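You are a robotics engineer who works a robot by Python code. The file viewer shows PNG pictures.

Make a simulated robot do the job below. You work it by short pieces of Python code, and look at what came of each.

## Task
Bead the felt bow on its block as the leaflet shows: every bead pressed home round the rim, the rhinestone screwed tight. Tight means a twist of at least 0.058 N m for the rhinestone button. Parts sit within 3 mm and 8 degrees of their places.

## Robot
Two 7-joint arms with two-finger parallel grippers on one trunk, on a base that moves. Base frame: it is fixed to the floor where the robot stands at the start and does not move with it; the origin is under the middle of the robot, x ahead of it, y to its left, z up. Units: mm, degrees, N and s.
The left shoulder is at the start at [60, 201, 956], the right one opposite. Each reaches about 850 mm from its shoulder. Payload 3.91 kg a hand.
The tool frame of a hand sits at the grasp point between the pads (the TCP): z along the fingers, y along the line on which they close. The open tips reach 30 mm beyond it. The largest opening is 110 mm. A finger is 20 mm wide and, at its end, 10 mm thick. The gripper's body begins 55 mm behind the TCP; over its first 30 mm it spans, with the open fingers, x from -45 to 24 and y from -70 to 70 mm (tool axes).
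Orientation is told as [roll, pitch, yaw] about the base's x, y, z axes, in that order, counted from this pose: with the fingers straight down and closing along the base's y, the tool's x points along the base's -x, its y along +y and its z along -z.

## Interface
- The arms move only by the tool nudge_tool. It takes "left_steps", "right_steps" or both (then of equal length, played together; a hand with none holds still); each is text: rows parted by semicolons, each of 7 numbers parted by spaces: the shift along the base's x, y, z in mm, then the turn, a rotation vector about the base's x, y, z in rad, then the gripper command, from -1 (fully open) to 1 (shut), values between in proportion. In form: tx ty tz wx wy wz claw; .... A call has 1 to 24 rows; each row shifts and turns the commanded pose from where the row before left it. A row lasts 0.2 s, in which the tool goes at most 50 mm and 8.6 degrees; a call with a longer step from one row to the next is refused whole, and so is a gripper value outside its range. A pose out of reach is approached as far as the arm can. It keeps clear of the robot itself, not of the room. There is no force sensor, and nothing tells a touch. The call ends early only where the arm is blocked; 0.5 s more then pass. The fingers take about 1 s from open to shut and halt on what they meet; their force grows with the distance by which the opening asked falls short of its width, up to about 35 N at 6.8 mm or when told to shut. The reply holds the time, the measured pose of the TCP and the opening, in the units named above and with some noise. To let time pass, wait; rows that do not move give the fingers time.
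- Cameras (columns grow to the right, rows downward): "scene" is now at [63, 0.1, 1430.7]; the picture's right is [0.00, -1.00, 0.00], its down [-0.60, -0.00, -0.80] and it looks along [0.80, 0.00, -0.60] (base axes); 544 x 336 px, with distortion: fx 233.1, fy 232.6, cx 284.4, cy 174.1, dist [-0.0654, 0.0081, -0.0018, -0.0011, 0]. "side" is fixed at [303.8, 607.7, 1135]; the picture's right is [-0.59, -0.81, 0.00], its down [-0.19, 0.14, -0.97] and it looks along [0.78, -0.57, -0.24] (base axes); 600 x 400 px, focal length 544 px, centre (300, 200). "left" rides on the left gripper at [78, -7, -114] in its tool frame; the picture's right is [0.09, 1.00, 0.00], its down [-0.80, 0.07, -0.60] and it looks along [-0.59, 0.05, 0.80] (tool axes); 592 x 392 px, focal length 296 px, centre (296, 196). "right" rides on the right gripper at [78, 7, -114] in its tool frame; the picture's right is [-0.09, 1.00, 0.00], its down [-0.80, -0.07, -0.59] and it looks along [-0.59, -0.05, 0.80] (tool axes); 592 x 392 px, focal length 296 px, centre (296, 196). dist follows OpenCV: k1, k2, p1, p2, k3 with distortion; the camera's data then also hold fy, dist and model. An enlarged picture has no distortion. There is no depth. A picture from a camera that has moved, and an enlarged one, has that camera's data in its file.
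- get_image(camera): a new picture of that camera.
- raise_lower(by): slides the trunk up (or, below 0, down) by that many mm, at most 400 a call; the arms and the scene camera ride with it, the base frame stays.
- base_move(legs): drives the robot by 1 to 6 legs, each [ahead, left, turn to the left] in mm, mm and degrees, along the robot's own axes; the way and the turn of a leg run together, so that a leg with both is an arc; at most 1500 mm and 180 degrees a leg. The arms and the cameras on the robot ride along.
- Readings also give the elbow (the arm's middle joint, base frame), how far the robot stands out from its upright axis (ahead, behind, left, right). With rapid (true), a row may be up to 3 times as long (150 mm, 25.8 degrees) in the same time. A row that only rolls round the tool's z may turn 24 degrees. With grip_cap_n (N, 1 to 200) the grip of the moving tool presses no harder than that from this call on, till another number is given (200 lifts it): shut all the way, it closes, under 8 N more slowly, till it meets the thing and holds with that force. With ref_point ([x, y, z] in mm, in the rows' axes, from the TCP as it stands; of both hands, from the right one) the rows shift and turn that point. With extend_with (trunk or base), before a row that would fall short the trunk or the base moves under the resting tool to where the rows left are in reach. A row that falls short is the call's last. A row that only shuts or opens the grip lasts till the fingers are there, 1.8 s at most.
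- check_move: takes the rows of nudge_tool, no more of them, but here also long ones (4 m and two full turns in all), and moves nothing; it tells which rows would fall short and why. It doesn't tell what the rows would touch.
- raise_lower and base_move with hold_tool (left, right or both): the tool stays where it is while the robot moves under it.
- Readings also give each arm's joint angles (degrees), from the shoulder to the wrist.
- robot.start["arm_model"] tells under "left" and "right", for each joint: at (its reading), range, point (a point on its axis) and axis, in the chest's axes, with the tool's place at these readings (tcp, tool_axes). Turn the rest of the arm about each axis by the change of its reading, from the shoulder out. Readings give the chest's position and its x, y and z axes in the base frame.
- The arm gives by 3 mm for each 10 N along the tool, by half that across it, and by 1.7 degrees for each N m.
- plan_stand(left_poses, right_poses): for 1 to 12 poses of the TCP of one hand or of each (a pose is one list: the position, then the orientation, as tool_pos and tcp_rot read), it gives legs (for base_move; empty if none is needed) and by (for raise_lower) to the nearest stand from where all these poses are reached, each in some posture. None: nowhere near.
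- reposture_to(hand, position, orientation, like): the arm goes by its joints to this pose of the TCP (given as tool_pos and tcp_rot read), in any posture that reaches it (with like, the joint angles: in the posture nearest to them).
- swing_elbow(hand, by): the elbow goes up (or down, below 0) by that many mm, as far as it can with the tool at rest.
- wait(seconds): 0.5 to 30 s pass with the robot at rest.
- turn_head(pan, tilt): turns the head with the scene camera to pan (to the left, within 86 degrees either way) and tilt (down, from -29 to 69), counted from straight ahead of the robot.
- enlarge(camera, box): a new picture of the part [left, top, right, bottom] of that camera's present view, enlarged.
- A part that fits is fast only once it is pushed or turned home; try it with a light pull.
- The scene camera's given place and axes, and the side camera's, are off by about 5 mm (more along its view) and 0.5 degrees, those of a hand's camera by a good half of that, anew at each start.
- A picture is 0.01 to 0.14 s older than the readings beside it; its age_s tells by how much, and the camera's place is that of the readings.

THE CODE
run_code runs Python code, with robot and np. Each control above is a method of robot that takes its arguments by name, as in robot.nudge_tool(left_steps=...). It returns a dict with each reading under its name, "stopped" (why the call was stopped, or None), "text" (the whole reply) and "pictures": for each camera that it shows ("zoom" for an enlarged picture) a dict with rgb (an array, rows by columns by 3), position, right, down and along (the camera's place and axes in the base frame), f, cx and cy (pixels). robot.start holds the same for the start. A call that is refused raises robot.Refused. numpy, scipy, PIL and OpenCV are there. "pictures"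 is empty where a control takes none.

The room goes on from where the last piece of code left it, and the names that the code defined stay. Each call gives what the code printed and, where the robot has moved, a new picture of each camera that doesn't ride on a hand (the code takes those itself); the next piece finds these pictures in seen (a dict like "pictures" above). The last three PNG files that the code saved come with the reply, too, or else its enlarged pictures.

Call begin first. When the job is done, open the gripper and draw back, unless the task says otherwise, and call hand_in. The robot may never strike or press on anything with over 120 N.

Request:
begin()

```text
The code runs in /workdir/runs/start0.
time: 0.0
left_tool_pos: [411.2, 172.4, 1090.9]
left_tcp_rot: [0.0, 0.2, 0.0]
left_width: 109.9
left_joint angles: [-18.7, 11.5, 4.6, 82.5, -19.3, 94.0, 23.3]
left_elbow: [128.1, 296.0, 1274.2]
right_tool_pos: [417.5, -155.0, 1065.9]
right_tcp_rot: [0.0, 0.1, 0.0]
right_width: 109.9
right_joint angles: [-14.8, 13.7, 10.3, 85.4, -20.5, 90.0, 26.7]
right_elbow: [135.1, -295.7, 1271.3]
trunk travel left (down, up): [-400.0, 190.0]
robot x, y, heading: [-1.8, 1.9, -0.3]
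stands out: [468.0, 287.0, 369.0, 370.0]
chest position: [1.9, 0.5, 955.3]
chest axes: [[1.0, 0.0, -0.0015], [0.0, 1.0, 0.0], [0.0015, 0.0, 1.0]]
head pan, tilt: [0.0, 36.7]
at 0 s; pictures: scene, side
```

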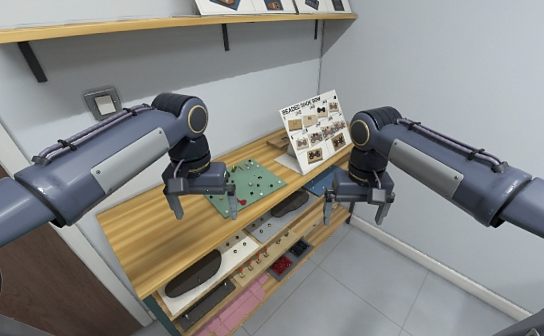

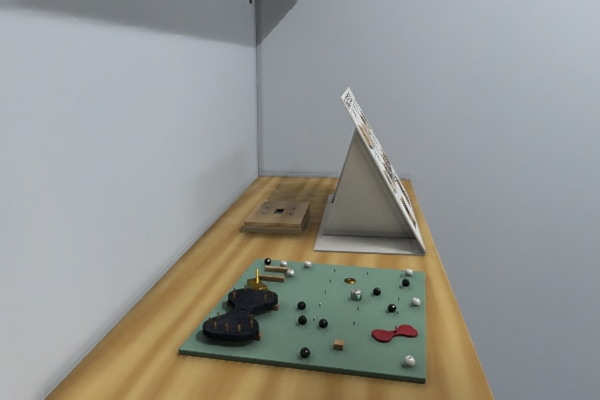

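```python
from PIL import Image
import cv2
print(robot.start.keys())
def save(p,name,scale=1):
    im=Image.fromarray(np.asarray(p['rgb']).astype('uint8'))
    if scale!=1: im=im.resize((int(im.width*scale),int(im.height*scale)),Image.LANCZOS)
    im.save(name)
r=robot.enlarge(camera='scene',box=[270,85,360,175]); z=r['pictures']['zoom']; save(z,'a.png'); print({k:v for k,v in z.items() if k!='rgb'}, z['rgb'].shape)
r=robot.enlarge(camera='side',box=[170,230,440,400]); save(r['pictures']['zoom'],'b.png')
r=robot.enlarge(camera='scene',box=[195,140,295,230]); save(r['pictures']['zoom'],'c.png')
print(robot.start['arm_model'])
```

```text
dict_keys(['stopped', 'text', 'time', 'left_tool_pos', 'left_tcp_rot', 'left_width', 'left_joint angles', 'left_elbow', 'right_tool_pos', 'right_tcp_rot', 'right_width', 'right_joint angles', 'right_elbow', 'trunk travel left (down, up)', 'robot x, y, heading', 'stands out', 'chest position', 'chest axes', 'head pan, tilt', 'pictures', 'arm_model'])
{'position': array([6.3000e+01, 1.0000e-01, 1.4307e+03]), 'right': array([ 6.e-04, -1.e+00,  0.e+00]), 'down': array([-5.985e-01, -4.000e-04, -8.011e-01]), 'along': array([ 8.011e-01,  5.000e-04, -5.985e-01]), 'f': 847.4, 'cx': 158.6, 'cy': 329.3, 'age_s': 0.04} (333, 544, 3)
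{'left': {'at': [-18.74, 11.45, 4.57, 82.55, -19.33, 94.01, 23.27], 'range': [[-129.0, 129.0], [-84.0, 118.0], [-147.0, 147.0], [2.0, 152.0], [-164.0, 164.0], [-115.0, 115.0], [-172.0, 172.0]], 'point': [[58.8, 146.2, -150.9], [58.6, 201.4, 0.3], [77.5, 229.4, 95.9], [121.6, 294.7, 319.0], [213.1, 255.4, 326.2], [407.5, 171.7, 341.4], [407.7, 171.7, 271.4]], 'axis': [[-0.0014, 0.3429, 0.9394], [0.3218, 0.8896, -0.3242], [-0.1866, -0.2761, -0.9429], [0.3948, 0.8577, -0.3293], [-0.9163, 0.3942, -0.0717], [0.3951, 0.9186, 0.0009], [-0.002, -0.0001, 1.0]], 'slides': [False, False, False, False, False, False, False], 'tcp': [407.9, 171.8, 136.4], 'tool_axes': [[-1.0, 0.0, -0.002], [0.0, 1.0, 0.0001], [0.002, 0.0001, -1.0]]}, 'right': {'at': [-14.83, 13.66, 10.35, 85.42, -20.52, 89.96, 26.66], 'range': [[-129.0, 129.0], [-84.0, 118.0], [-147.0, 147.0], [2.0, 152.0], [-164.0, 164.0], [-115.0, 115.0], [-172.0, 172.0]], 'point': [[58.8, -146.2, -150.9], [58.6, -201.4, 0.3], [81.6, -229.5, 95.0], [135.3, -294.9, 316.0], [224.5, -250.0, 316.1], [414.1, -154.8, 316.3], [414.2, -154.8, 246.3]], 'axis': [[0.0014, 0.3429, -0.9394], [-0.2564, 0.9081, 0.3311], [0.2269, -0.2765, 0.9339], [-0.421, 0.8368, 0.35], [0.8936, 0.449, 0.0012], [-0.449, 0.8935, -0.0006], [0.002, 0.0004, -1.0]], 'slides': [False, False, False, False, False, False, False], 'tcp': [414.5, -154.7, 111.3], 'tool_axes': [[-1.0, -0.0004, -0.002], [-0.0004, 1.0, 0.0003], [0.002, 0.0004, -1.0]]}}
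at 0 s; pictures: a.png, b.png, c.png
```

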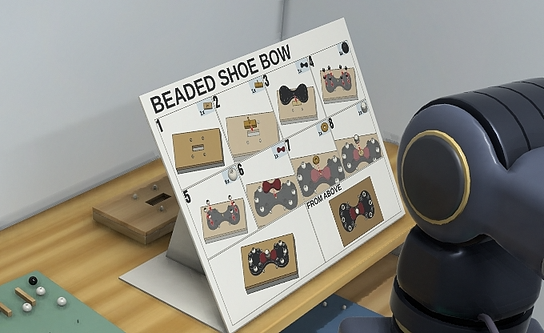

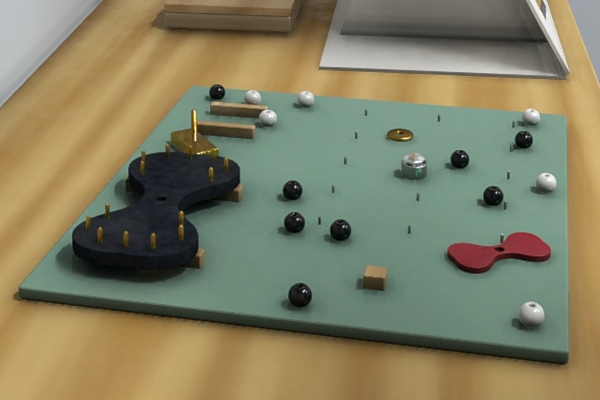

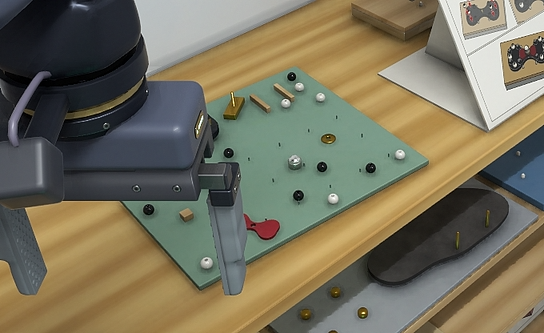

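```python
r=robot.enlarge(camera='scene',box=[280,88,350,135]); save(r['pictures']['zoom'],'a.png',2)
r=robot.enlarge(camera='scene',box=[285,120,355,170]); save(r['pictures']['zoom'],'b.png',2)
L=robot.get_image(camera='left')['pictures']['left']; R=robot.get_image(camera='right')['pictures']['right']
Image.fromarray(np.vstack([L['rgb'],R['rgb']]).astype('uint8')).save('c.png')
print({k:v for k,v in L.items() if k!='rgb'})
print({k:v for k,v in robot.start['pictures']['scene'].items() if k!='rgb'})
print({k:v for k,v in robot.start['pictures']['side'].items() if k!='rgb'})
import time
```

```text
{'position': array([ 333.6,  164.8, 1204.2]), 'right': array([-8.730e-02,  9.962e-01,  3.000e-04]), 'down': array([0.8015, 0.07  , 0.594 ]), 'along': array([ 0.5917,  0.0521, -0.8045]), 'f': 296.0, 'cx': 296.0, 'cy': 196.0, 'age_s': 0.029}
{'position': array([6.3000e+01, 1.0000e-01, 1.4307e+03]), 'right': array([ 6.e-04, -1.e+00,  0.e+00]), 'down': array([-5.985e-01, -4.000e-04, -8.011e-01]), 'along': array([ 8.011e-01,  5.000e-04, -5.985e-01]), 'f': 233.1, 'cx': 284.4, 'cy': 174.1, 'fy': 232.6, 'dist': array([-0.0654,  0.0081, -0.0018, -0.0011,  0.    ]), 'model': 'radial', 'age_s': 0.04}
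{'position': array([ 303.8,  607.7, 1135. ]), 'right': array([-0.5922, -0.8058,  0.    ]), 'down': array([-0.1928,  0.1417, -0.971 ]), 'along': array([ 0.7824, -0.575 , -0.2392]), 'f': 544.5, 'cx': 300.0, 'cy': 200.0, 'age_s': 0.079}
at 0 s; pictures: a.png, b.png, c.png
```

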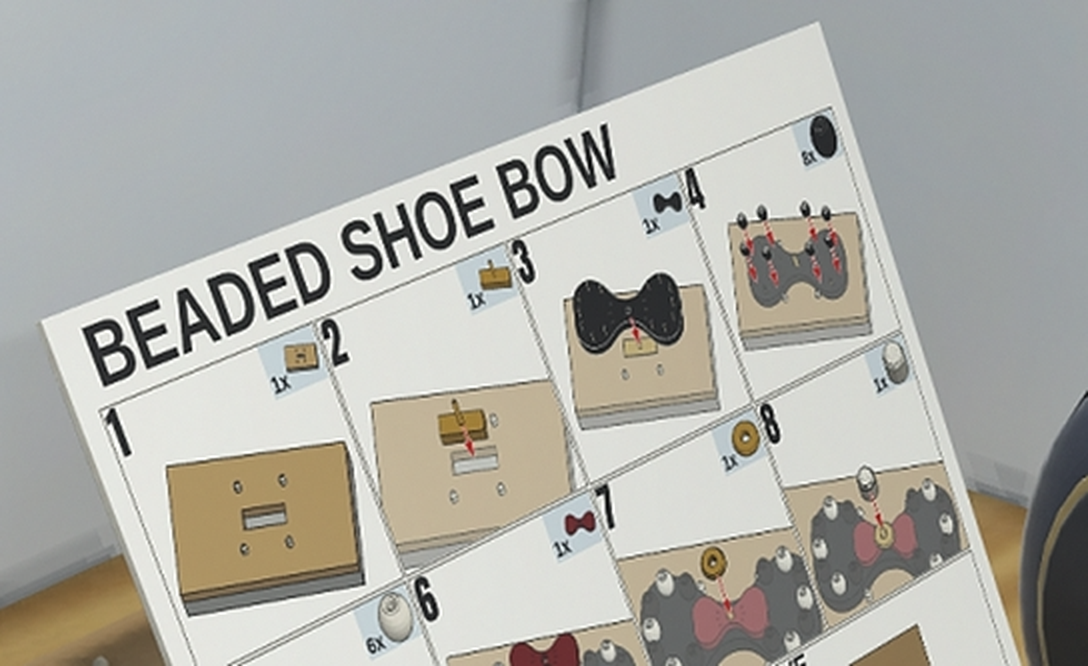

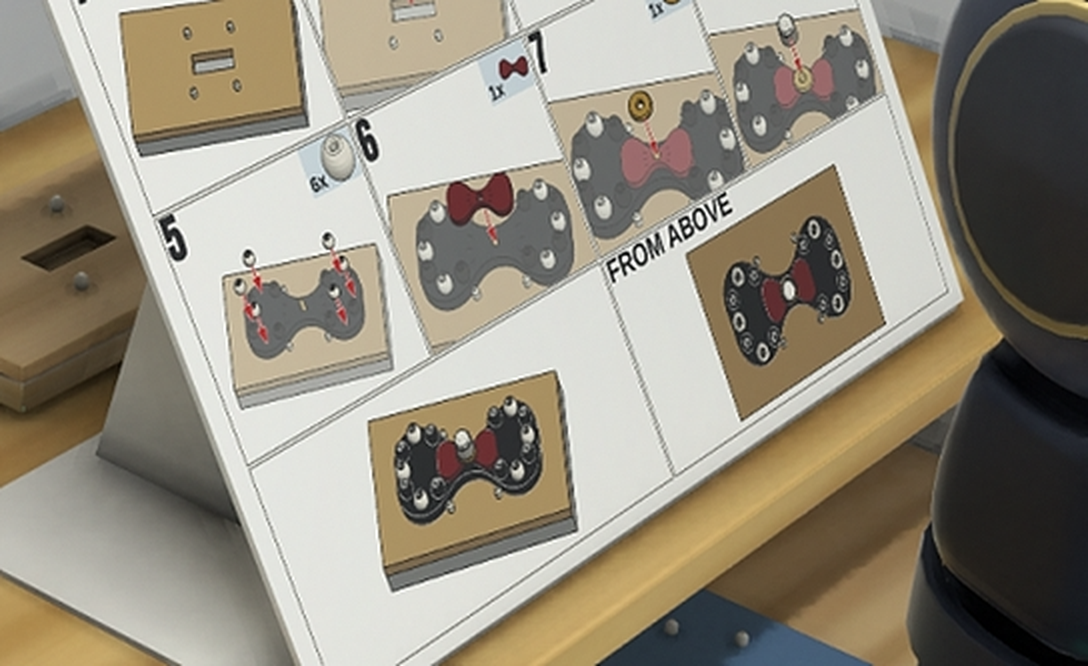

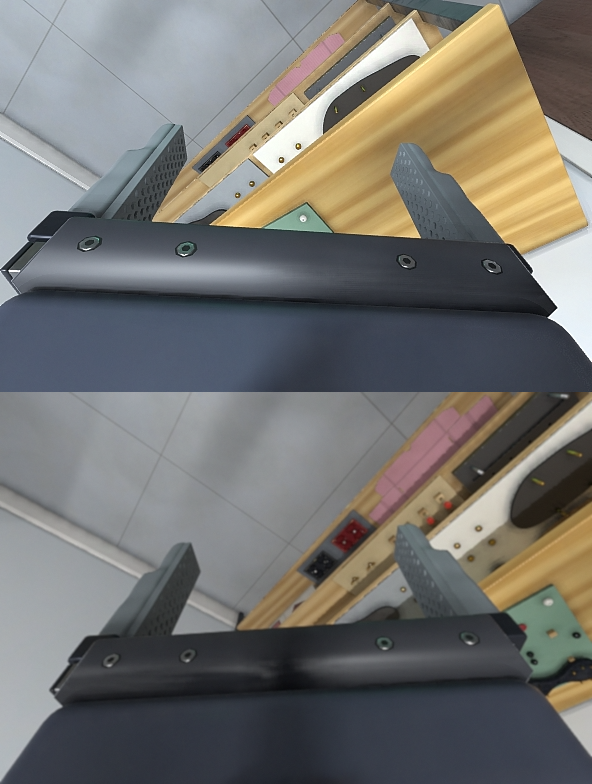

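```python
def ray(p,u,v):
    if 'dist' in p and p.get('dist') is not None:
        K=np.array([[p['f'],0,p['cx']],[0,p.get('fy',p['f']),p['cy']],[0,0,1.]])
        x,y=cv2.undistortPoints(np.array([[[u,v]]],float),K,np.array(p['dist'],float))[0,0]
    else:
        x=(u-p['cx'])/p['f']; y=(v-p['cy'])/p['f']
    d=x*np.array(p['right'])+y*np.array(p['down'])+np.array(p['along'])
    return np.array(p['position'],float), d/np.linalg.norm(d)
def proj(p,X):
    X=np.asarray(X,float); d=X-np.array(p['position'])
    x=d@p['right']; y=d@p['down']; z=d@p['along']
    x=x/z;y=y/z
    if 'dist' in p and p.get('dist') is not None:
        k1,k2,p1,p2,k3=p['dist']; r2=x*x+y*y; s=1+k1*r2+k2*r2*r2
        x,y=x*s+2*p1*x*y+p2*(r2+2*x*x), y*s+p1*(r2+2*y*y)+2*p2*x*y
    return np.stack([p['f']*x+p['cx'],p.get('fy',p['f'])*y+p['cy']],-1)
def tri(obs):
    A=np.zeros((3,3));b=np.zeros(3); rs=[ray(*o) for o in obs]
    for o,d in rs:
        M=np.eye(3)-np.outer(d,d);A+=M;b+=M@o
    X=np.linalg.solve(A,b)
    return X,[float(np.linalg.norm(np.cross(X-o,d))) for o,d in rs]
def onz(p,u,v,z):
    o,d=ray(p,u,v); return o+d*(z-o[2])/d[2]
np.set_printoptions(precision=2,suppress=True,linewidth=150)
zs=robot.enlarge(camera='side',box=[170,230,440,400])['pictures']['zoom']
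zc=robot.enlarge(camera='scene',box=[195,140,295,230])['pictures']['zoom']
print(zs['rgb'].shape,zc['rgb'].shape)
for a,b in [((531,314),(207,263)),((531,117),(400,155)),((217,92),(292,76)),((414,163),(294,161)),((567,353),(200,286)),((566,115),(429,161)),((195,87),(299,66))]:
    print(tri([(zs,*a),(zc,*b)]))
sd=robot.start['pictures']['side']; sc=robot.start['pictures']['scene']
Image.fromarray(sc['rgb']).resize((1088,672),Image.LANCZOS).save('a.png')
Image.fromarray(sd['rgb']).resize((1200,800),Image.LANCZOS).save('b.png')
```

```text
(400, 600, 3) (333, 544, 3)
(array([651.12, 206.83, 828.26]), [3.968399174529336, 3.9683991745294147])
(array([820.94,  21.58, 829.7 ]), [5.790273547217463, 5.790273547217572])
(array([987.11, 165.09, 828.51]), [6.783146932063753, 6.783146932063809])
(array([806.75, 140.29, 832.16]), [5.608820658764693, 5.608820658764829])
(array([626.5 , 209.52, 821.48]), [3.337100630696369, 3.3371006306963884])
(array([818.29, -11.37, 823.82]), [6.367003407205871, 6.3670034072058455])
(array([1023.56,  160.86,  820.55]), [6.899873749854839, 6.899873749854708])
at 0 s; pictures: a.png, b.png
```

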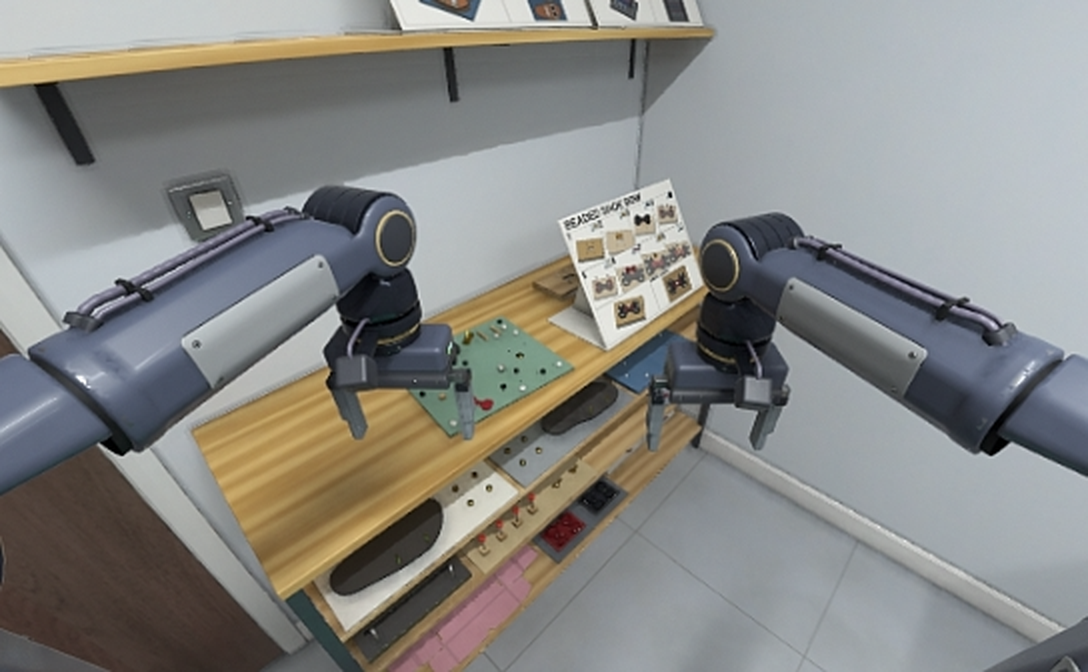

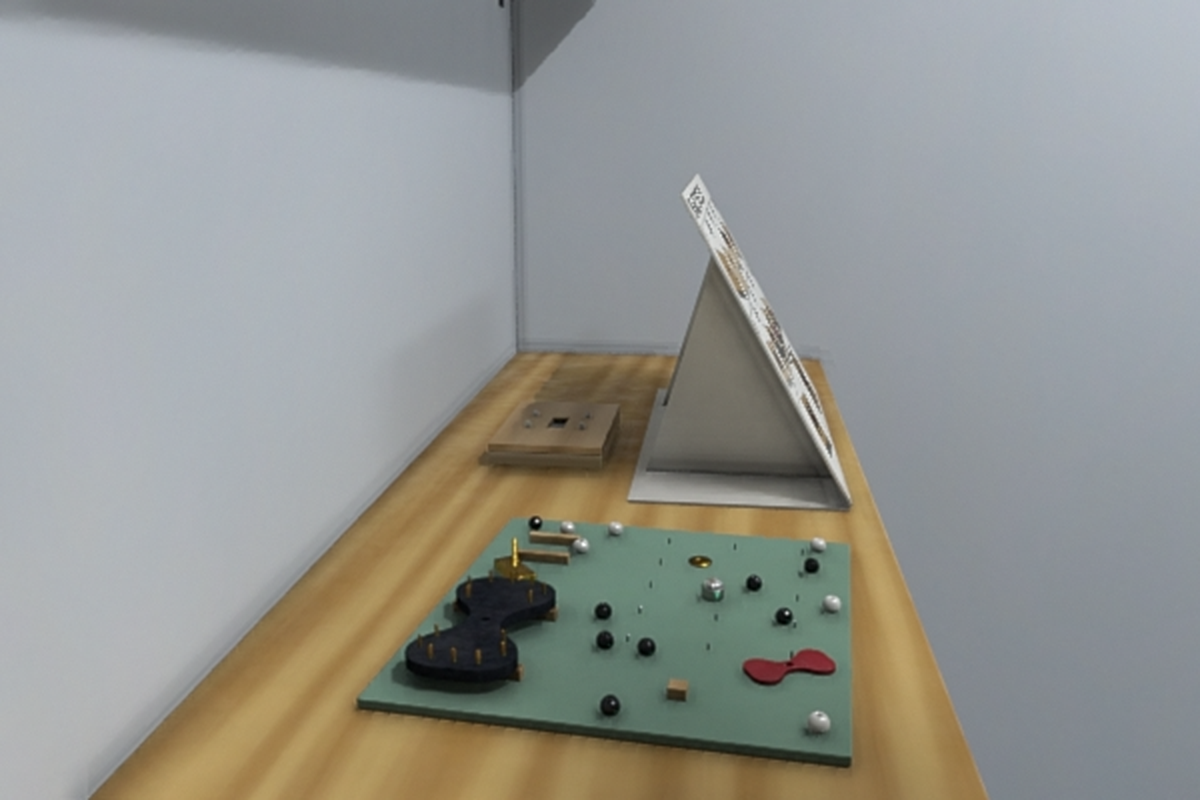

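```python
th=np.radians(41); N=np.array([np.cos(th),np.sin(th),0]); T=np.array([-np.sin(th),np.cos(th),0])
def tf(X): return np.array([X@N,X@T,X[2]])
for n,uv in [('tbl front-left',(278,597)),('tbl back-left',(192,432)),('front edge',(610,368)),('back edge',(560,260)),('leaf bl',(607,349))]:
    X=onz(sc,uv[0]/2,uv[1]/2,815); print(n,X,tf(X))
for n,uv in [('far back',(517,352)),('far front',(820,358)),('near front',(988,798)),('near back',(92,798)),('leaf bl',(851,505)),('base back',(629,500)),('base back far',(659,390)),('block',(485,463)),('block',(601,468))]:
    X=onz(sd,uv[0]/2,uv[1]/2,815); print(n,X,tf(X))
for n,a,b in [('leaf top left',(683,195),(557,220)),('leaf top right',(697,175),(668,180)),('slot',(559,422),(568,277))]:
    X,e=tri([(sd,a[0]/2,a[1]/2),(sc,b[0]/2,b[1]/2)]); print(n,X,tf(X),e)
for X in [[626.5 , 209.52, 821.48],[818.29, -11.37, 823.82],[1023.56,  160.86,  820.55]]: print(tf(np.array(X)))
# wall plane
def onplane(p,u,v,n,c):
    o,d=ray(p,u,v); return o+d*(c-o@n)/(d@n)
r=robot.turn_head(pan=-60,tilt=40); save(r['pictures']['scene'],'a.png',2) if 'scene' in r['pictures'] else print(r['pictures'].keys())
r=robot.turn_head(pan=60,tilt=40); save(r['pictures']['scene'],'b.png',2)
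r=robot.turn_head(pan=20,tilt=10); save(r['pictures']['scene'],'c.png',2); sc2=r['pictures']['scene']
```

```text
tbl front-left [336.09 383.3  815.  ] [505.12  68.78 815.  ]
tbl back-left [626.7 692.8 815. ] [927.49 111.72 815.  ]
front edge [817.87 -85.53 815.  ] [ 561.14 -601.12  815.  ]
back edge [1324.57   26.92  815.  ] [1017.32 -848.68  815.  ]
leaf bl [884.2  -83.55 815.  ] [ 612.5  -643.14  815.  ]
far back [1665.97 -239.27  815.  ] [ 1100.35 -1273.55   815.  ]
far front [1366.81 -571.18  815.  ] [  656.82 -1327.79   815.  ]
near front [573.63 171.22 815.  ] [ 545.26 -247.11  815.  ]
near back [836.09 528.35 815.  ] [ 977.63 -149.78  815.  ]
leaf bl [ 906.95 -110.58  815.  ] [ 611.93 -678.47  815.  ]
base back [1033.65   39.12  815.  ] [ 805.77 -648.61  815.  ]
base back far [1348.89 -253.79  815.  ] [  851.52 -1076.49   815.  ]
block [1207.1    85.83  815.  ] [ 967.32 -727.15  815.  ]
block [1125.4     2.68  815.  ] [ 851.11 -736.31  815.  ]
leaf top left [ 977.46   26.53 1080.29] [ 755.1  -621.25 1080.29] [6.124506855495864, 6.12450685549578]
leaf top right [1273.66 -250.67 1077.32] [  796.78 -1024.78  1077.32] [10.066663695777818, 10.066663695778079]
slot [1187.13    5.18  840.96] [ 899.34 -774.92  840.96] [8.569252845888528, 8.569252845888395]
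[ 610.28 -252.89  821.48]
[ 610.11 -545.43  823.82]
[ 878.02 -550.11  820.55]
dict_keys([])
Traceback (most recent call last):
  File "code4", line 15, in <module>
    r=robot.turn_head(pan=60,tilt=40); save(r['pictures']['scene'],'b.png',2)
                                            ~~~~~~~~~~~~~^^^^^^^^^
KeyError: 'scene'
at 4 s; pictures: scene, side
```

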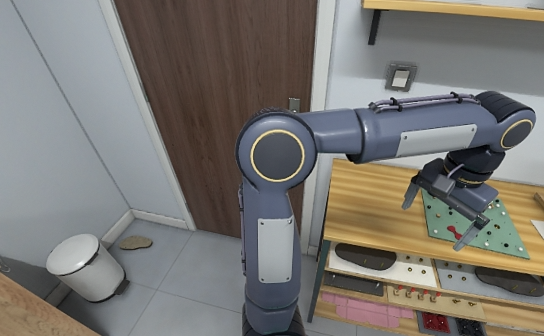

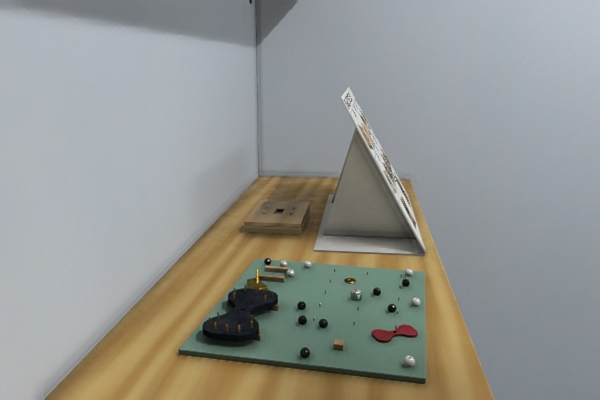

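```python
def img(c): return robot.get_image(camera=c)['pictures'][c]
robot.turn_head(pan=20,tilt=10); sc2=img('scene'); save(sc2,'a.png',2)
robot.turn_head(pan=-50,tilt=40); sc3=img('scene'); save(sc3,'b.png',2)
robot.turn_head(pan=0,tilt=36.7)
th=np.radians(47.2); N=np.array([np.cos(th),np.sin(th),0]); T=np.array([-np.sin(th),np.cos(th),0])
for X in [[336.09,383.3,815],[626.7,692.8,815],[1665.97,-239.27,815],[1366.81,-571.18,815],[573.63,171.22,815],[836.09,528.35,815],[977.46,26.53,1080.29],[1273.66,-250.67,1077.32],[1187.13,5.18,840.96],[626.5 , 209.52, 821.48],[818.29, -11.37, 823.82],[1023.56,  160.86,  820.55]]: print(tf(np.array(X)))
```

```text
[509.59  13.83 815.  ]
[934.13  10.89 815.  ]
[  956.37 -1384.94   815.  ]
[  509.58 -1390.95   815.  ]
[ 515.38 -304.56  815.  ]
[ 955.74 -254.48  815.  ]
[ 683.59 -699.17 1080.29]
[  681.45 -1104.84  1077.32]
[ 810.39 -867.51  840.96]
[ 579.4  -317.33  821.48]
[ 547.64 -608.13  823.82]
[ 813.48 -641.72  820.55]
at 9 s; pictures: scene, side, a.png, b.png
```

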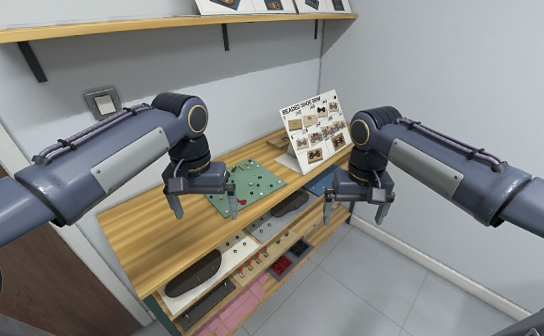

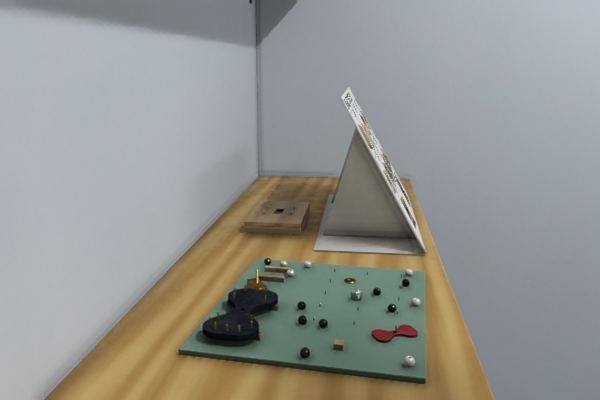

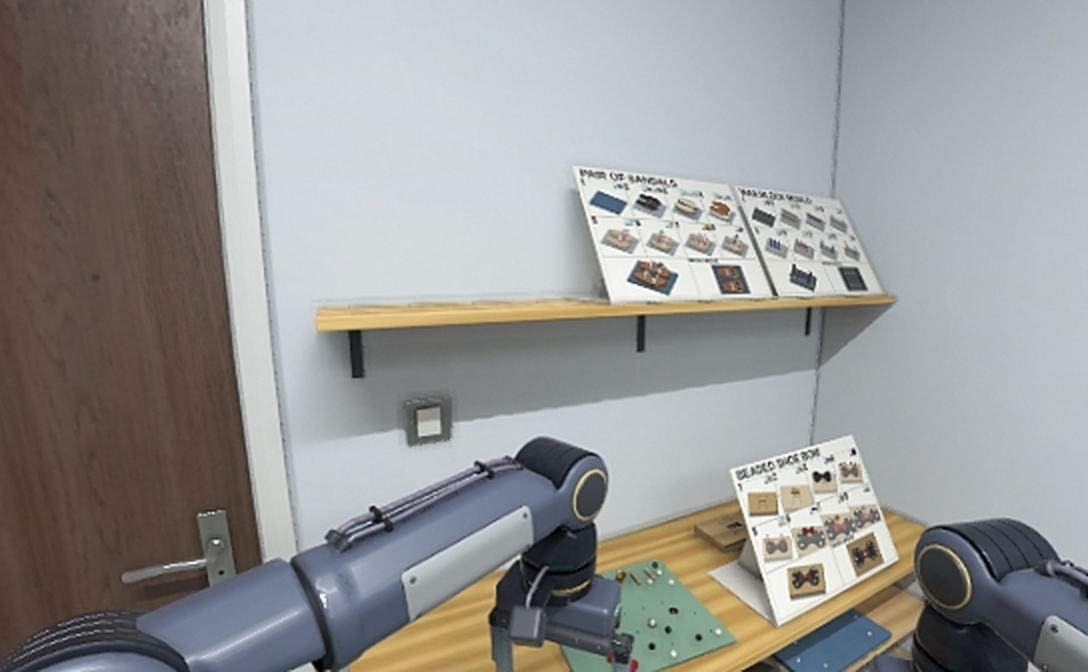

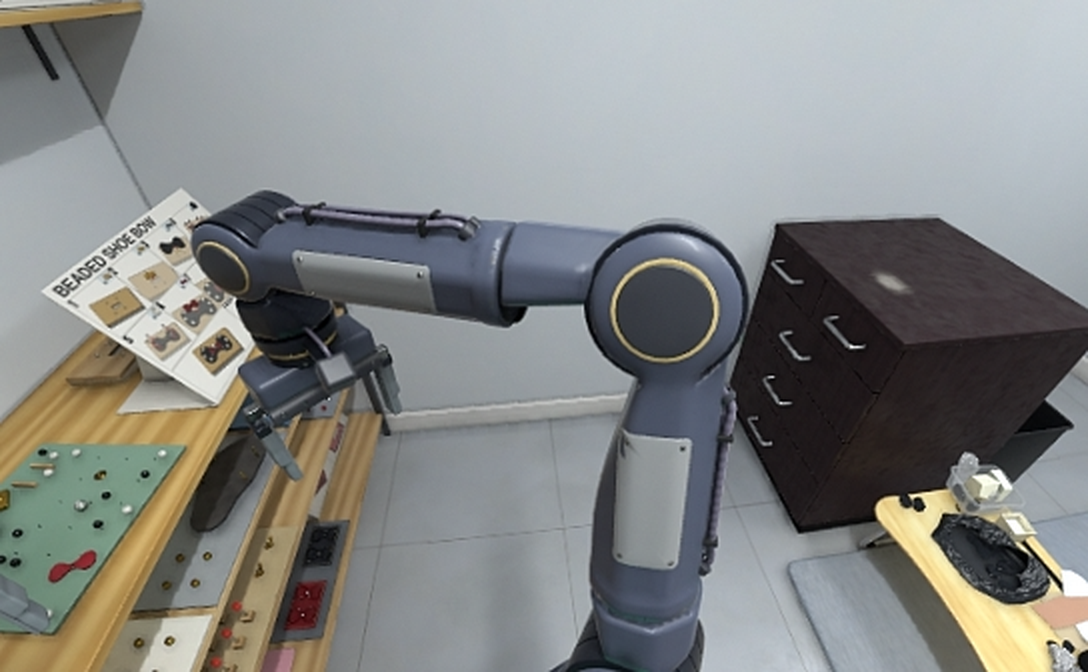

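```python
for n,a,b in [('shelf right front',(896,299),(716,33)),('bracket2 bottom',(641,351),(455,101)),('bracket3 bottom',(808,335),(632,78)),('bracket1',(358,377),(86,164)),('bracket2 top',(641,317),(448,48))]:
    print(n,tf(onplane(sc2,a[0]/2,a[1]/2,N,955)),tf(onplane(sc,b[0]/2,b[1]/2,N,955)))
print(tf(onplane(sc2,896/2,299/2,T,-1390)),tf(onplane(sc2,316/2,318/2,T,12)),tf(onplane(sc2,316/2,331/2,T,12)))
print(tf(onz(sc3,450/2,428/2,0)),tf(onz(sc3,620/2,413/2,0)),tf(onz(sc3,800/2,530/2,0)),tf(onz(sc3,742/2,450/2,0)),tf(onz(sc3,385/2,435/2,0)),tf(onz(sc3,790/2,565/2,0)),tf(onz(sc3,860/2,545/2,0)),tf(onz(sc3,877/2,503/2,450)))
robot.turn_head(pan=0,tilt=69); sc4=img('scene'); save(sc4,'a.png',2)
robot.turn_head(pan=-85,tilt=69); sc5=img('scene'); save(sc5,'b.png',2)
robot.turn_head(pan=0,tilt=36.7)
```

```text
shelf right front [  955.  -1773.7  1368.8] [  955.   -1775.64  1373.06]
bracket2 bottom [ 955.   -671.94 1276.96] [ 955.   -677.83 1272.04]
bracket3 bottom [  955.   -1292.72  1273.3 ] [  955.   -1302.38  1265.86]
bracket1 [ 955.    -54.58 1280.95] [ 955.    -55.36 1277.01]
bracket2 top [ 955.   -669.32 1358.19] [ 955.   -676.35 1369.96]
[  760.34 -1390.    1392.24] [1196.44   12.   1367.38] [1126.27   12.   1347.54]
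[  283.16 -1319.34     0.  ] [ -401.85 -1314.22     0.  ] [-887.28 -722.67   -0.  ] [ -825.36 -1066.35     0.  ] [  536.13 -1312.69    -0.  ] [-798.42 -615.98   -0.  ] [-1059.43  -641.05    -0.  ] [-838.12 -551.3   450.  ]
at 14 s; pictures: scene, side, a.png, b.png
```

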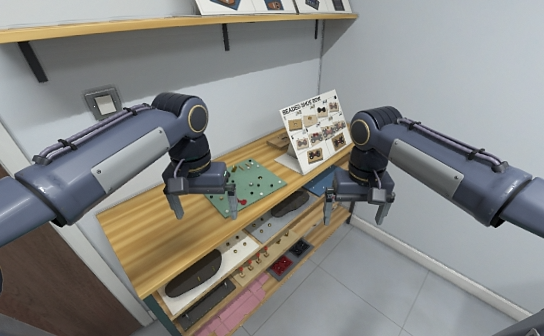

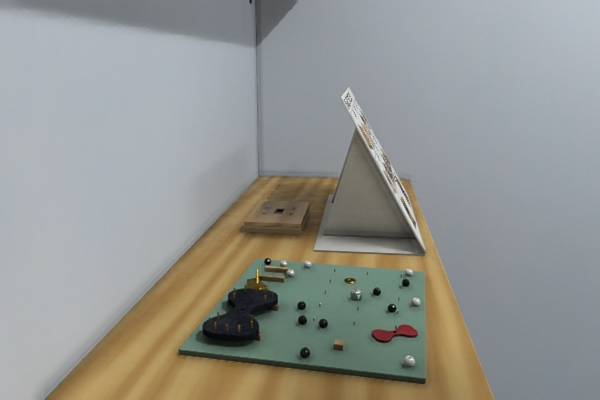

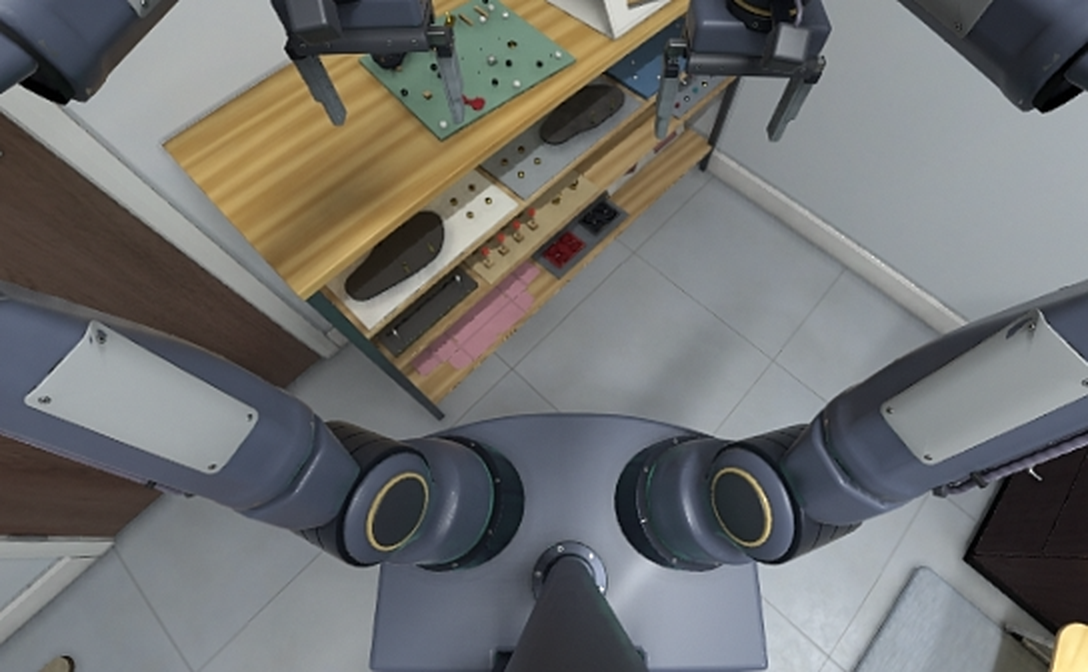

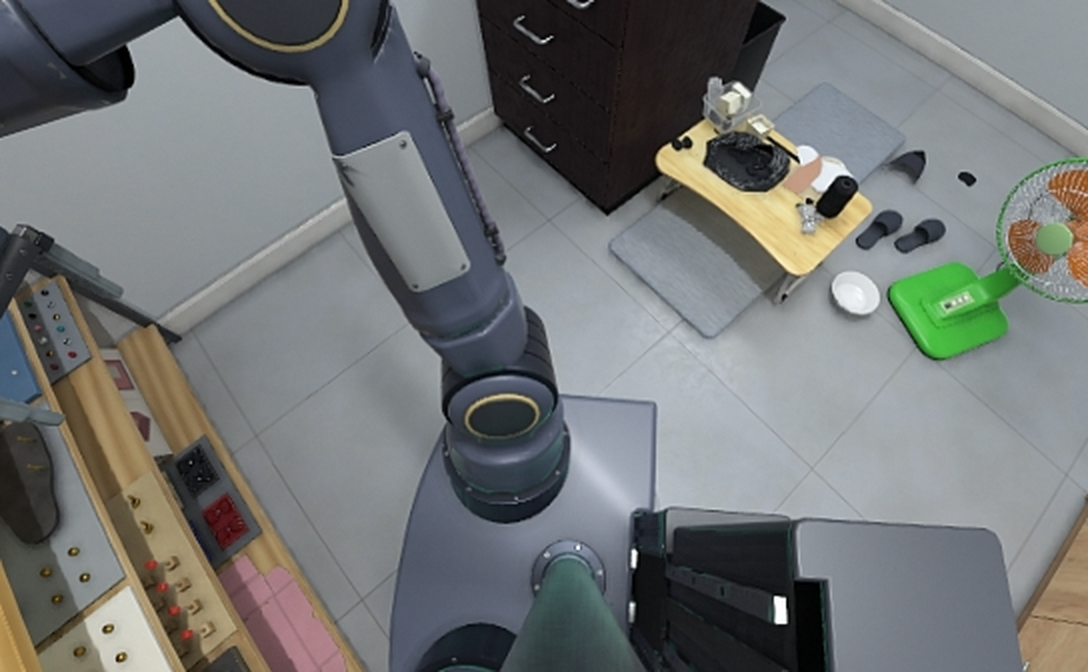

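```python
from scipy.spatial.transform import Rotation as Rot
R0=np.diag([-1.,1,-1])
def rpy2R(r): return Rot.from_euler('xyz',r,degrees=True).as_matrix()@R0
def R2rpy(R): return Rot.from_matrix(R@R0.T).as_euler('xyz',degrees=True)
ST={}
def upd(r):
    for k,v in r.items():
        if k not in('pictures',): ST[k]=v
    if r.get('stopped'): print('STOPPED:',r['stopped'])
    return r
def rd():
    r=robot.get_image(camera='side'); upd(r); return r
r=rd(); print(r['text']); print(r.keys())
GR={'left':-1.,'right':-1.}
def pose(h): return np.array(ST[h+'_tool_pos'],float), rpy2R(ST[h+'_tcp_rot'])
def rows2s(rows): return '; '.join(' '.join('%.5f'%x for x in r) for r in rows)
def nudge(h,rows,**kw):
    r=None
    for i in range(0,len(rows),24):
        r=upd(robot.nudge_tool(**{h+'_steps':rows2s(rows[i:i+24])},**kw))
        if r.get('stopped'): break
    GR[h]=rows[-1][6]
    return r
def seg(h,d,w=(0,0,0),step=40,astep=8,g=None):
    d=np.array(d,float); w=np.array(w,float)
    n=max(1,int(np.ceil(np.linalg.norm(d)/step)),int(np.ceil(np.degrees(np.linalg.norm(w))/astep)))
    return [[*(d/n),*(w/n),GR[h] if g is None else g] for _ in range(n)]
upd(robot.start)
r=nudge('right',seg('right',[0,0,0],[0,0,np.radians(-110)])); print(r['text'])
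p=img('right'); save(p,'a.png',2); pr=p
```

```text
taken
dict_keys(['stopped', 'text', 'taken', 'pictures'])
time: 17.6
left_tool_pos: [411.3, 172.5, 1091.3]
left_tcp_rot: [0.0, 0.2, 0.0]
left_width: 109.9
left_joint angles: [-18.7, 11.5, 4.6, 82.4, -19.3, 94.1, 23.2]
left_elbow: [128.1, 296.0, 1274.2]
right_tool_pos: [418.0, -155.0, 1066.2]
right_tcp_rot: [0.0, -0.1, -109.9]
right_width: 109.9
right_joint angles: [-25.2, 13.6, -2.6, 85.2, -17.9, 89.2, 134.0]
right_elbow: [129.8, -281.6, 1278.5]
right joints allow a turn about the tool's z of: [40.0, -340.0]
trunk travel left (down, up): [-400.0, 190.0]
robot x, y, heading: [-1.8, 1.9, -0.3]
stands out: [488.0, 287.0, 369.0, 355.0]
chest position: [1.9, 0.6, 955.3]
chest axes: [[1.0, 0.0, -0.0015], [0.0, 1.0, -0.0001], [0.0015, 0.0001, 1.0]]
head pan, tilt: [0.1, 36.7]
at 18 s; pictures: scene, side, a.png
```

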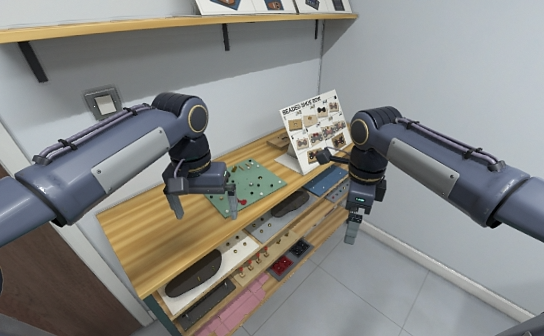

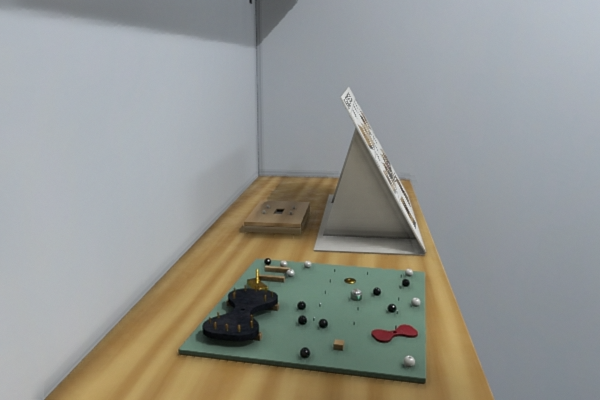

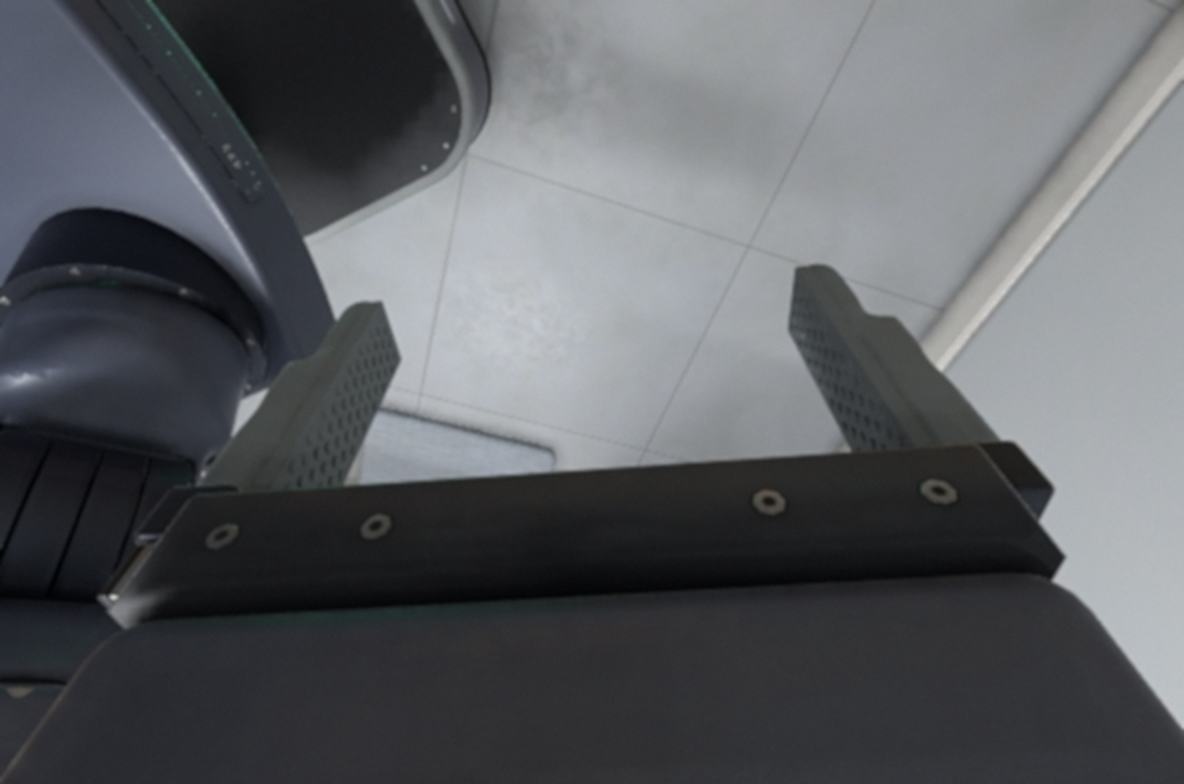

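```python
for z in (100,200,300):
    print(z,[onz(pr,u/2,v/2,z) for u,v in [(455,5),(490,90),(470,150),(430,180),(310,243)]])
print([onz(pr,u/2,v/2,780) for u,v in [(150,5),(260,170),(335,320)]])
AM=robot.start['arm_model']
def fk(h,q):
    m=AM[h]; Rm=np.eye(3); t=np.zeros(3); pts=[]; axs=[]
    for i in range(7):
        p=np.array(m['point'][i]); a=np.array(m['axis'][i]); a=a/np.linalg.norm(a)
        pts.append(Rm@p+t); axs.append(Rm@a)
        Ri=Rot.from_rotvec(a*np.radians(q[i]-m['at'][i])).as_matrix()
        t=Rm@(p-Ri@p)+t; Rm=Rm@Ri
    return Rm@np.array(m['tcp'])+t, Rm@np.array(m['tool_axes']).T, np.array(pts), np.array(axs)
def chest(): return np.array(ST['chest position']), np.array(ST['chest axes']).T
c,C=chest()
t,Rm,pts,_=fk('right',ST['right_joint angles']); print(c+C@t,R2rpy(C@Rm)); print(pts@C.T+c)
print(np.linalg.norm(pts[3]-pts[1]),np.linalg.norm(pts[5]-pts[3]))
r=nudge('right',seg('right',[0,0,0],[0,0,np.radians(110)])); print(r['text'])
```

```text
100 [array([232.6 , -54.25, 100.  ]), array([ 220.72, -178.02,  100.  ]), array([ 140.6 , -244.79,  100.  ]), array([  48.18, -258.51,  100.  ]), array([-227.53, -261.15,  100.  ])]
200 [array([252.86, -57.1 , 200.  ]), array([ 242.08, -169.38,  200.  ]), array([ 169.4 , -229.96,  200.  ]), array([  85.55, -242.4 ,  200.  ]), array([-164.58, -244.8 ,  200.  ])]
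300 [array([273.12, -59.94, 300.  ]), array([ 263.45, -160.74,  300.  ]), array([ 198.2 , -215.12,  300.  ]), array([ 122.93, -226.29,  300.  ]), array([-101.62, -228.45,  300.  ])]
[array([214.33,  -1.05, 780.  ]), array([204.92, -96.64, 780.  ]), array([ 175.83, -206.9 ,  780.  ])]
[ 417.34 -154.38 1066.49] [   0.06   -0.02 -109.87]
[[  60.47 -145.62  804.33]
 [  60.5  -200.8   955.53]
 [  82.08 -225.12 1051.6 ]
 [ 132.44 -281.69 1275.8 ]
 [ 223.54 -240.81 1274.42]
 [ 417.17 -154.15 1271.49]
 [ 417.19 -154.24 1201.49]]
338.07045144648276 312.02169872189376
time: 21.8
left_tool_pos: [411.3, 172.5, 1091.3]
left_tcp_rot: [0.0, 0.2, 0.0]
left_width: 109.9
left_joint angles: [-18.7, 11.5, 4.6, 82.4, -19.3, 94.1, 23.2]
left_elbow: [128.1, 296.0, 1274.2]
right_tool_pos: [417.0, -154.7, 1066.2]
right_tcp_rot: [0.0, 0.2, 0.0]
right_width: 109.9
right_joint angles: [-15.7, 13.6, 9.4, 85.4, -20.2, 90.1, 26.5]
right_elbow: [137.9, -293.9, 1271.3]
right joints allow a turn about the tool's z of: [150.0, -230.0]
trunk travel left (down, up): [-400.0, 190.0]
robot x, y, heading: [-1.8, 1.9, -0.3]
stands out: [468.0, 287.0, 369.0, 368.0]
chest position: [1.9, 0.5, 955.3]
chest axes: [[1.0, 0.0, -0.0015], [0.0, 1.0, 0.0], [0.0015, 0.0, 1.0]]
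head pan, tilt: [0.1, 36.7]
at 22 s; pictures: scene, side
```

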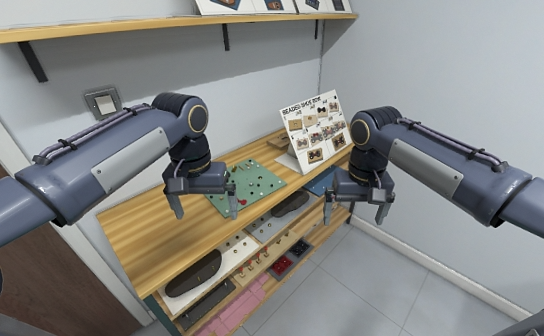

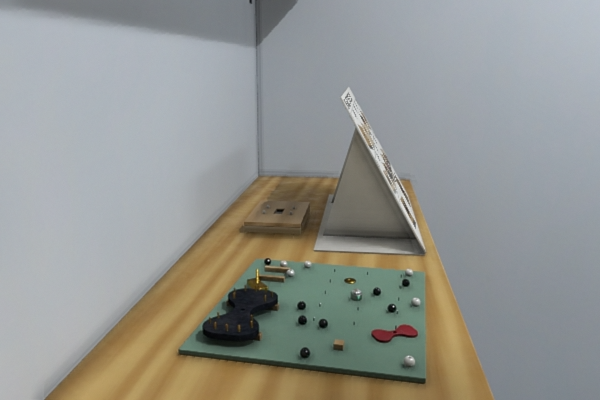

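```python
from scipy.optimize import least_squares
def ntz(n,t,z): return n*N+t*T+np.array([0,0,z])
# obstacles as point clouds in table frame
obs={'leaf':np.array([[535+148*s,t,815+265*s] for s in np.linspace(0,1,25) for t in np.linspace(-695,-1110,40)]),
     'shelf':np.array([[n,t,1365] for n in np.linspace(740,955,12) for t in np.linspace(0,-1390,70)]+[[n,-672,z] for n in np.linspace(800,955,8) for z in np.linspace(1365-(n-800)*0.6,1365,4)])}
def segdist(P,a,b):
    ab=b-a; s=np.clip((P-a)@ab/(ab@ab),0,1); return np.linalg.norm(P-a-s[:,None]*ab,axis=1).min()
def clear(S,E,W):
    S,E,W=tf(S),tf(E),tf(W)
    o={k:round(min(segdist(P,S,E)-60,segdist(P,E,W)-50)) for k,P in obs.items()}
    o['wall']=round(955-max(E[0]+65,W[0]+50)); return o
def ik(h,tcp,Rt,c,C,q0,w=0.3):
    tl=C.T@(tcp-c); Rl=C.T@Rt; rg=np.array(AM[h]['range'])
    def f(q):
        t,Rm,_,_=fk(h,q); return np.r_[t-tl,200*Rot.from_matrix(Rm@Rl.T).as_rotvec(),w*0.05*(q-q0)]
    s=least_squares(f,np.clip(q0,rg[:,0]+1,rg[:,1]-1),bounds=(rg[:,0],rg[:,1]))
    return s.x,np.linalg.norm(s.fun[:6])
def Ryaw(y): return rpy2R([0,0,y])
q0=np.array(AM['left']['at'])
for a,Nb,Tb in [(0,205,-900),(30,170,-780),(45,170,-750),(45,170,-650),(60,175,-700),(60,175,-600),(90,230,-500),(90,230,-600)]:
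  for up in (60,180):
    hd=47.2-a; C=Rot.from_euler('z',hd,degrees=True).as_matrix(); c=ntz(Nb,Tb,955+up)
    out=[]
    for nm,P in [('blk',(810,-867,870)),('blkR',(830,-920,870)),('m1',(590,-340,850)),('m2',(560,-600,850)),('m3',(820,-350,850))]:
        q,e=ik('left',ntz(*P),Ryaw(47.2-70),c,C,q0); _,_,pts,_=fk('left',q); pts=pts@C.T+c
        cl=clear(pts[1],pts[3],pts[5]); out.append(f"{nm} e{e:.0f} j4={q[3]:.0f} {list(cl.values())}")
    print(a,Nb,Tb,up,' | '.join(out))
```

```text
0 205 -900 60 blk e0 j4=56 [-7, 193, 95] | blkR e0 j4=40 [-18, 208, 75] | m1 e0 j4=83 [275, 284, 315] | m2 e0 j4=122 [85, 282, 345] | m3 e5 j4=2 [141, 260, 92]
0 205 -900 180 blk e0 j4=56 [19, 143, 95] | blkR e0 j4=40 [13, 164, 75] | m1 e0 j4=82 [310, 267, 315] | m2 e0 j4=121 [85, 215, 345] | m3 e8 j4=2 [158, 244, 95]
30 170 -780 60 blk e0 j4=66 [12, 154, 95] | blkR e0 j4=51 [4, 174, 75] | m1 e0 j4=104 [230, 240, 315] | m2 e0 j4=136 [85, 254, 345] | m3 e0 j4=55 [210, 197, 85]
30 170 -780 180 blk e0 j4=66 [38, 92, 95] | blkR e0 j4=51 [36, 116, 75] | m1 e0 j4=103 [288, 223, 315] | m2 e0 j4=134 [85, 114, 324] | m3 e0 j4=54 [240, 155, 85]
45 170 -750 60 blk e0 j4=77 [25, 126, 95] | blkR e0 j4=64 [24, 139, 75] | m1 e0 j4=106 [200, 294, 315] | m2 e0 j4=142 [85, 247, 345] | m3 e0 j4=63 [184, 171, 85]
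45 170 -750 180 blk e0 j4=77 [49, 58, 95] | blkR e0 j4=64 [53, 76, 75] | m1 e0 j4=105 [258, 294, 315] | m2 e0 j4=139 [85, 76, 285] | m3 e0 j4=61 [220, 125, 85]
45 170 -650 60 blk e0 j4=61 [14, 147, 95] | blkR e0 j4=42 [-3, 182, 75] | m1 e0 j4=122 [235, 294, 315] | m2 e0 j4=141 [85, 219, 345] | m3 e0 j4=77 [234, 150, 85]
45 170 -650 180 blk e0 j4=61 [40, 86, 95] | blkR e0 j4=42 [31, 125, 75] | m1 e0 j4=120 [287, 172, 315] | m2 e0 j4=139 [85, 93, 303] | m3 e0 j4=76 [272, 97, 85]
60 175 -700 60 blk e0 j4=83 [32, 108, 95] | blkR e0 j4=71 [35, 117, 75] | m1 e0 j4=109 [178, 294, 315] | m2 e0 j4=146 [85, 278, 345] | m3 e0 j4=69 [162, 140, 85]
60 175 -700 180 blk e0 j4=83 [54, 38, 95] | blkR e0 j4=71 [62, 52, 75] | m1 e0 j4=108 [236, 294, 315] | m2 e0 j4=144 [85, 43, 252] | m3 e0 j4=68 [206, 97, 85]
60 175 -600 60 blk e0 j4=68 [24, 126, 95] | blkR e0 j4=51 [14, 155, 75] | m1 e0 j4=125 [215, 294, 315] | m2 e0 j4=146 [85, 207, 345] | m3 e0 j4=83 [214, 122, 85]
60 175 -600 180 blk e0 j4=68 [48, 62, 95] | blkR e0 j4=51 [46, 95, 75] | m1 e0 j4=124 [267, 156, 315] | m2 e0 j4=144 [85, 72, 282] | m3 e0 j4=82 [256, 70, 85]
90 230 -500 60 blk e0 j4=82 [38, 91, 95] | blkR e0 j4=67 [40, 108, 75] | m1 e0 j4=131 [172, 294, 315] | m2 e13 j4=152 [71, 146, 310] | m3 e0 j4=94 [172, 231, 85]
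90 230 -500 180 blk e0 j4=82 [59, 21, 95] | blkR e0 j4=67 [66, 44, 75] | m1 e0 j4=129 [222, 277, 315] | m2 e2 j4=152 [72, 33, 234] | m3 e0 j4=93 [222, 192, 85]
90 230 -600 60 blk e0 j4=96 [41, 85, 95] | blkR e0 j4=85 [49, 85, 75] | m1 e0 j4=113 [132, 294, 315] | m2 e9 j4=152 [82, 302, 334] | m3 e0 j4=80 [132, 244, 85]
90 230 -600 180 blk e0 j4=96 [62, 2, 95] | blkR e0 j4=85 [75, 10, 75] | m1 e0 j4=112 [189, 289, 315] | m2 e0 j4=151 [58, 6, 167] | m3 e0 j4=79 [189, 212, 85]
at 22 s; pictures: none, as the robot has not moved
```

```python
r=upd(robot.raise_lower(by=120))
g=ntz(50,-750,0); print(g)
r=upd(robot.base_move(legs=[[float(g[0]+2),float(g[1]-2),0]])); print(r['text'])
robot.turn_head(pan=25,tilt=40)
p=img('scene'); save(p,'a.png',2)
```

```text
[ 584.27 -472.89    0.  ]
time: 28.2
left_tool_pos: [1000.4, -302.1, 1210.2]
left_tcp_rot: [0.0, 0.1, 1.2]
left_width: 109.9
left_joint angles: [-18.9, 11.5, 4.3, 82.3, -19.3, 94.2, 23.2]
left_elbow: [706.8, -186.8, 1394.4]
right_tool_pos: [1012.0, -627.8, 1185.6]
right_tcp_rot: [-0.1, 0.2, 1.2]
right_width: 109.9
right_joint angles: [-14.5, 13.7, 10.9, 85.1, -20.5, 90.4, 26.7]
right_elbow: [734.9, -776.5, 1391.8]
trunk travel left (down, up): [-519.0, 71.0]
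robot x, y, heading: [590.3, -481.4, 1.3]
stands out: [469.0, 287.0, 368.0, 370.0]
chest position: [591.8, -482.3, 1075.3]
chest axes: [[0.9998, 0.0206, -0.0016], [-0.0206, 0.9998, 0.0], [0.0016, 0.0, 1.0]]
head pan, tilt: [0.1, 36.7]
at 29 s; pictures: scene, side, a.png
```

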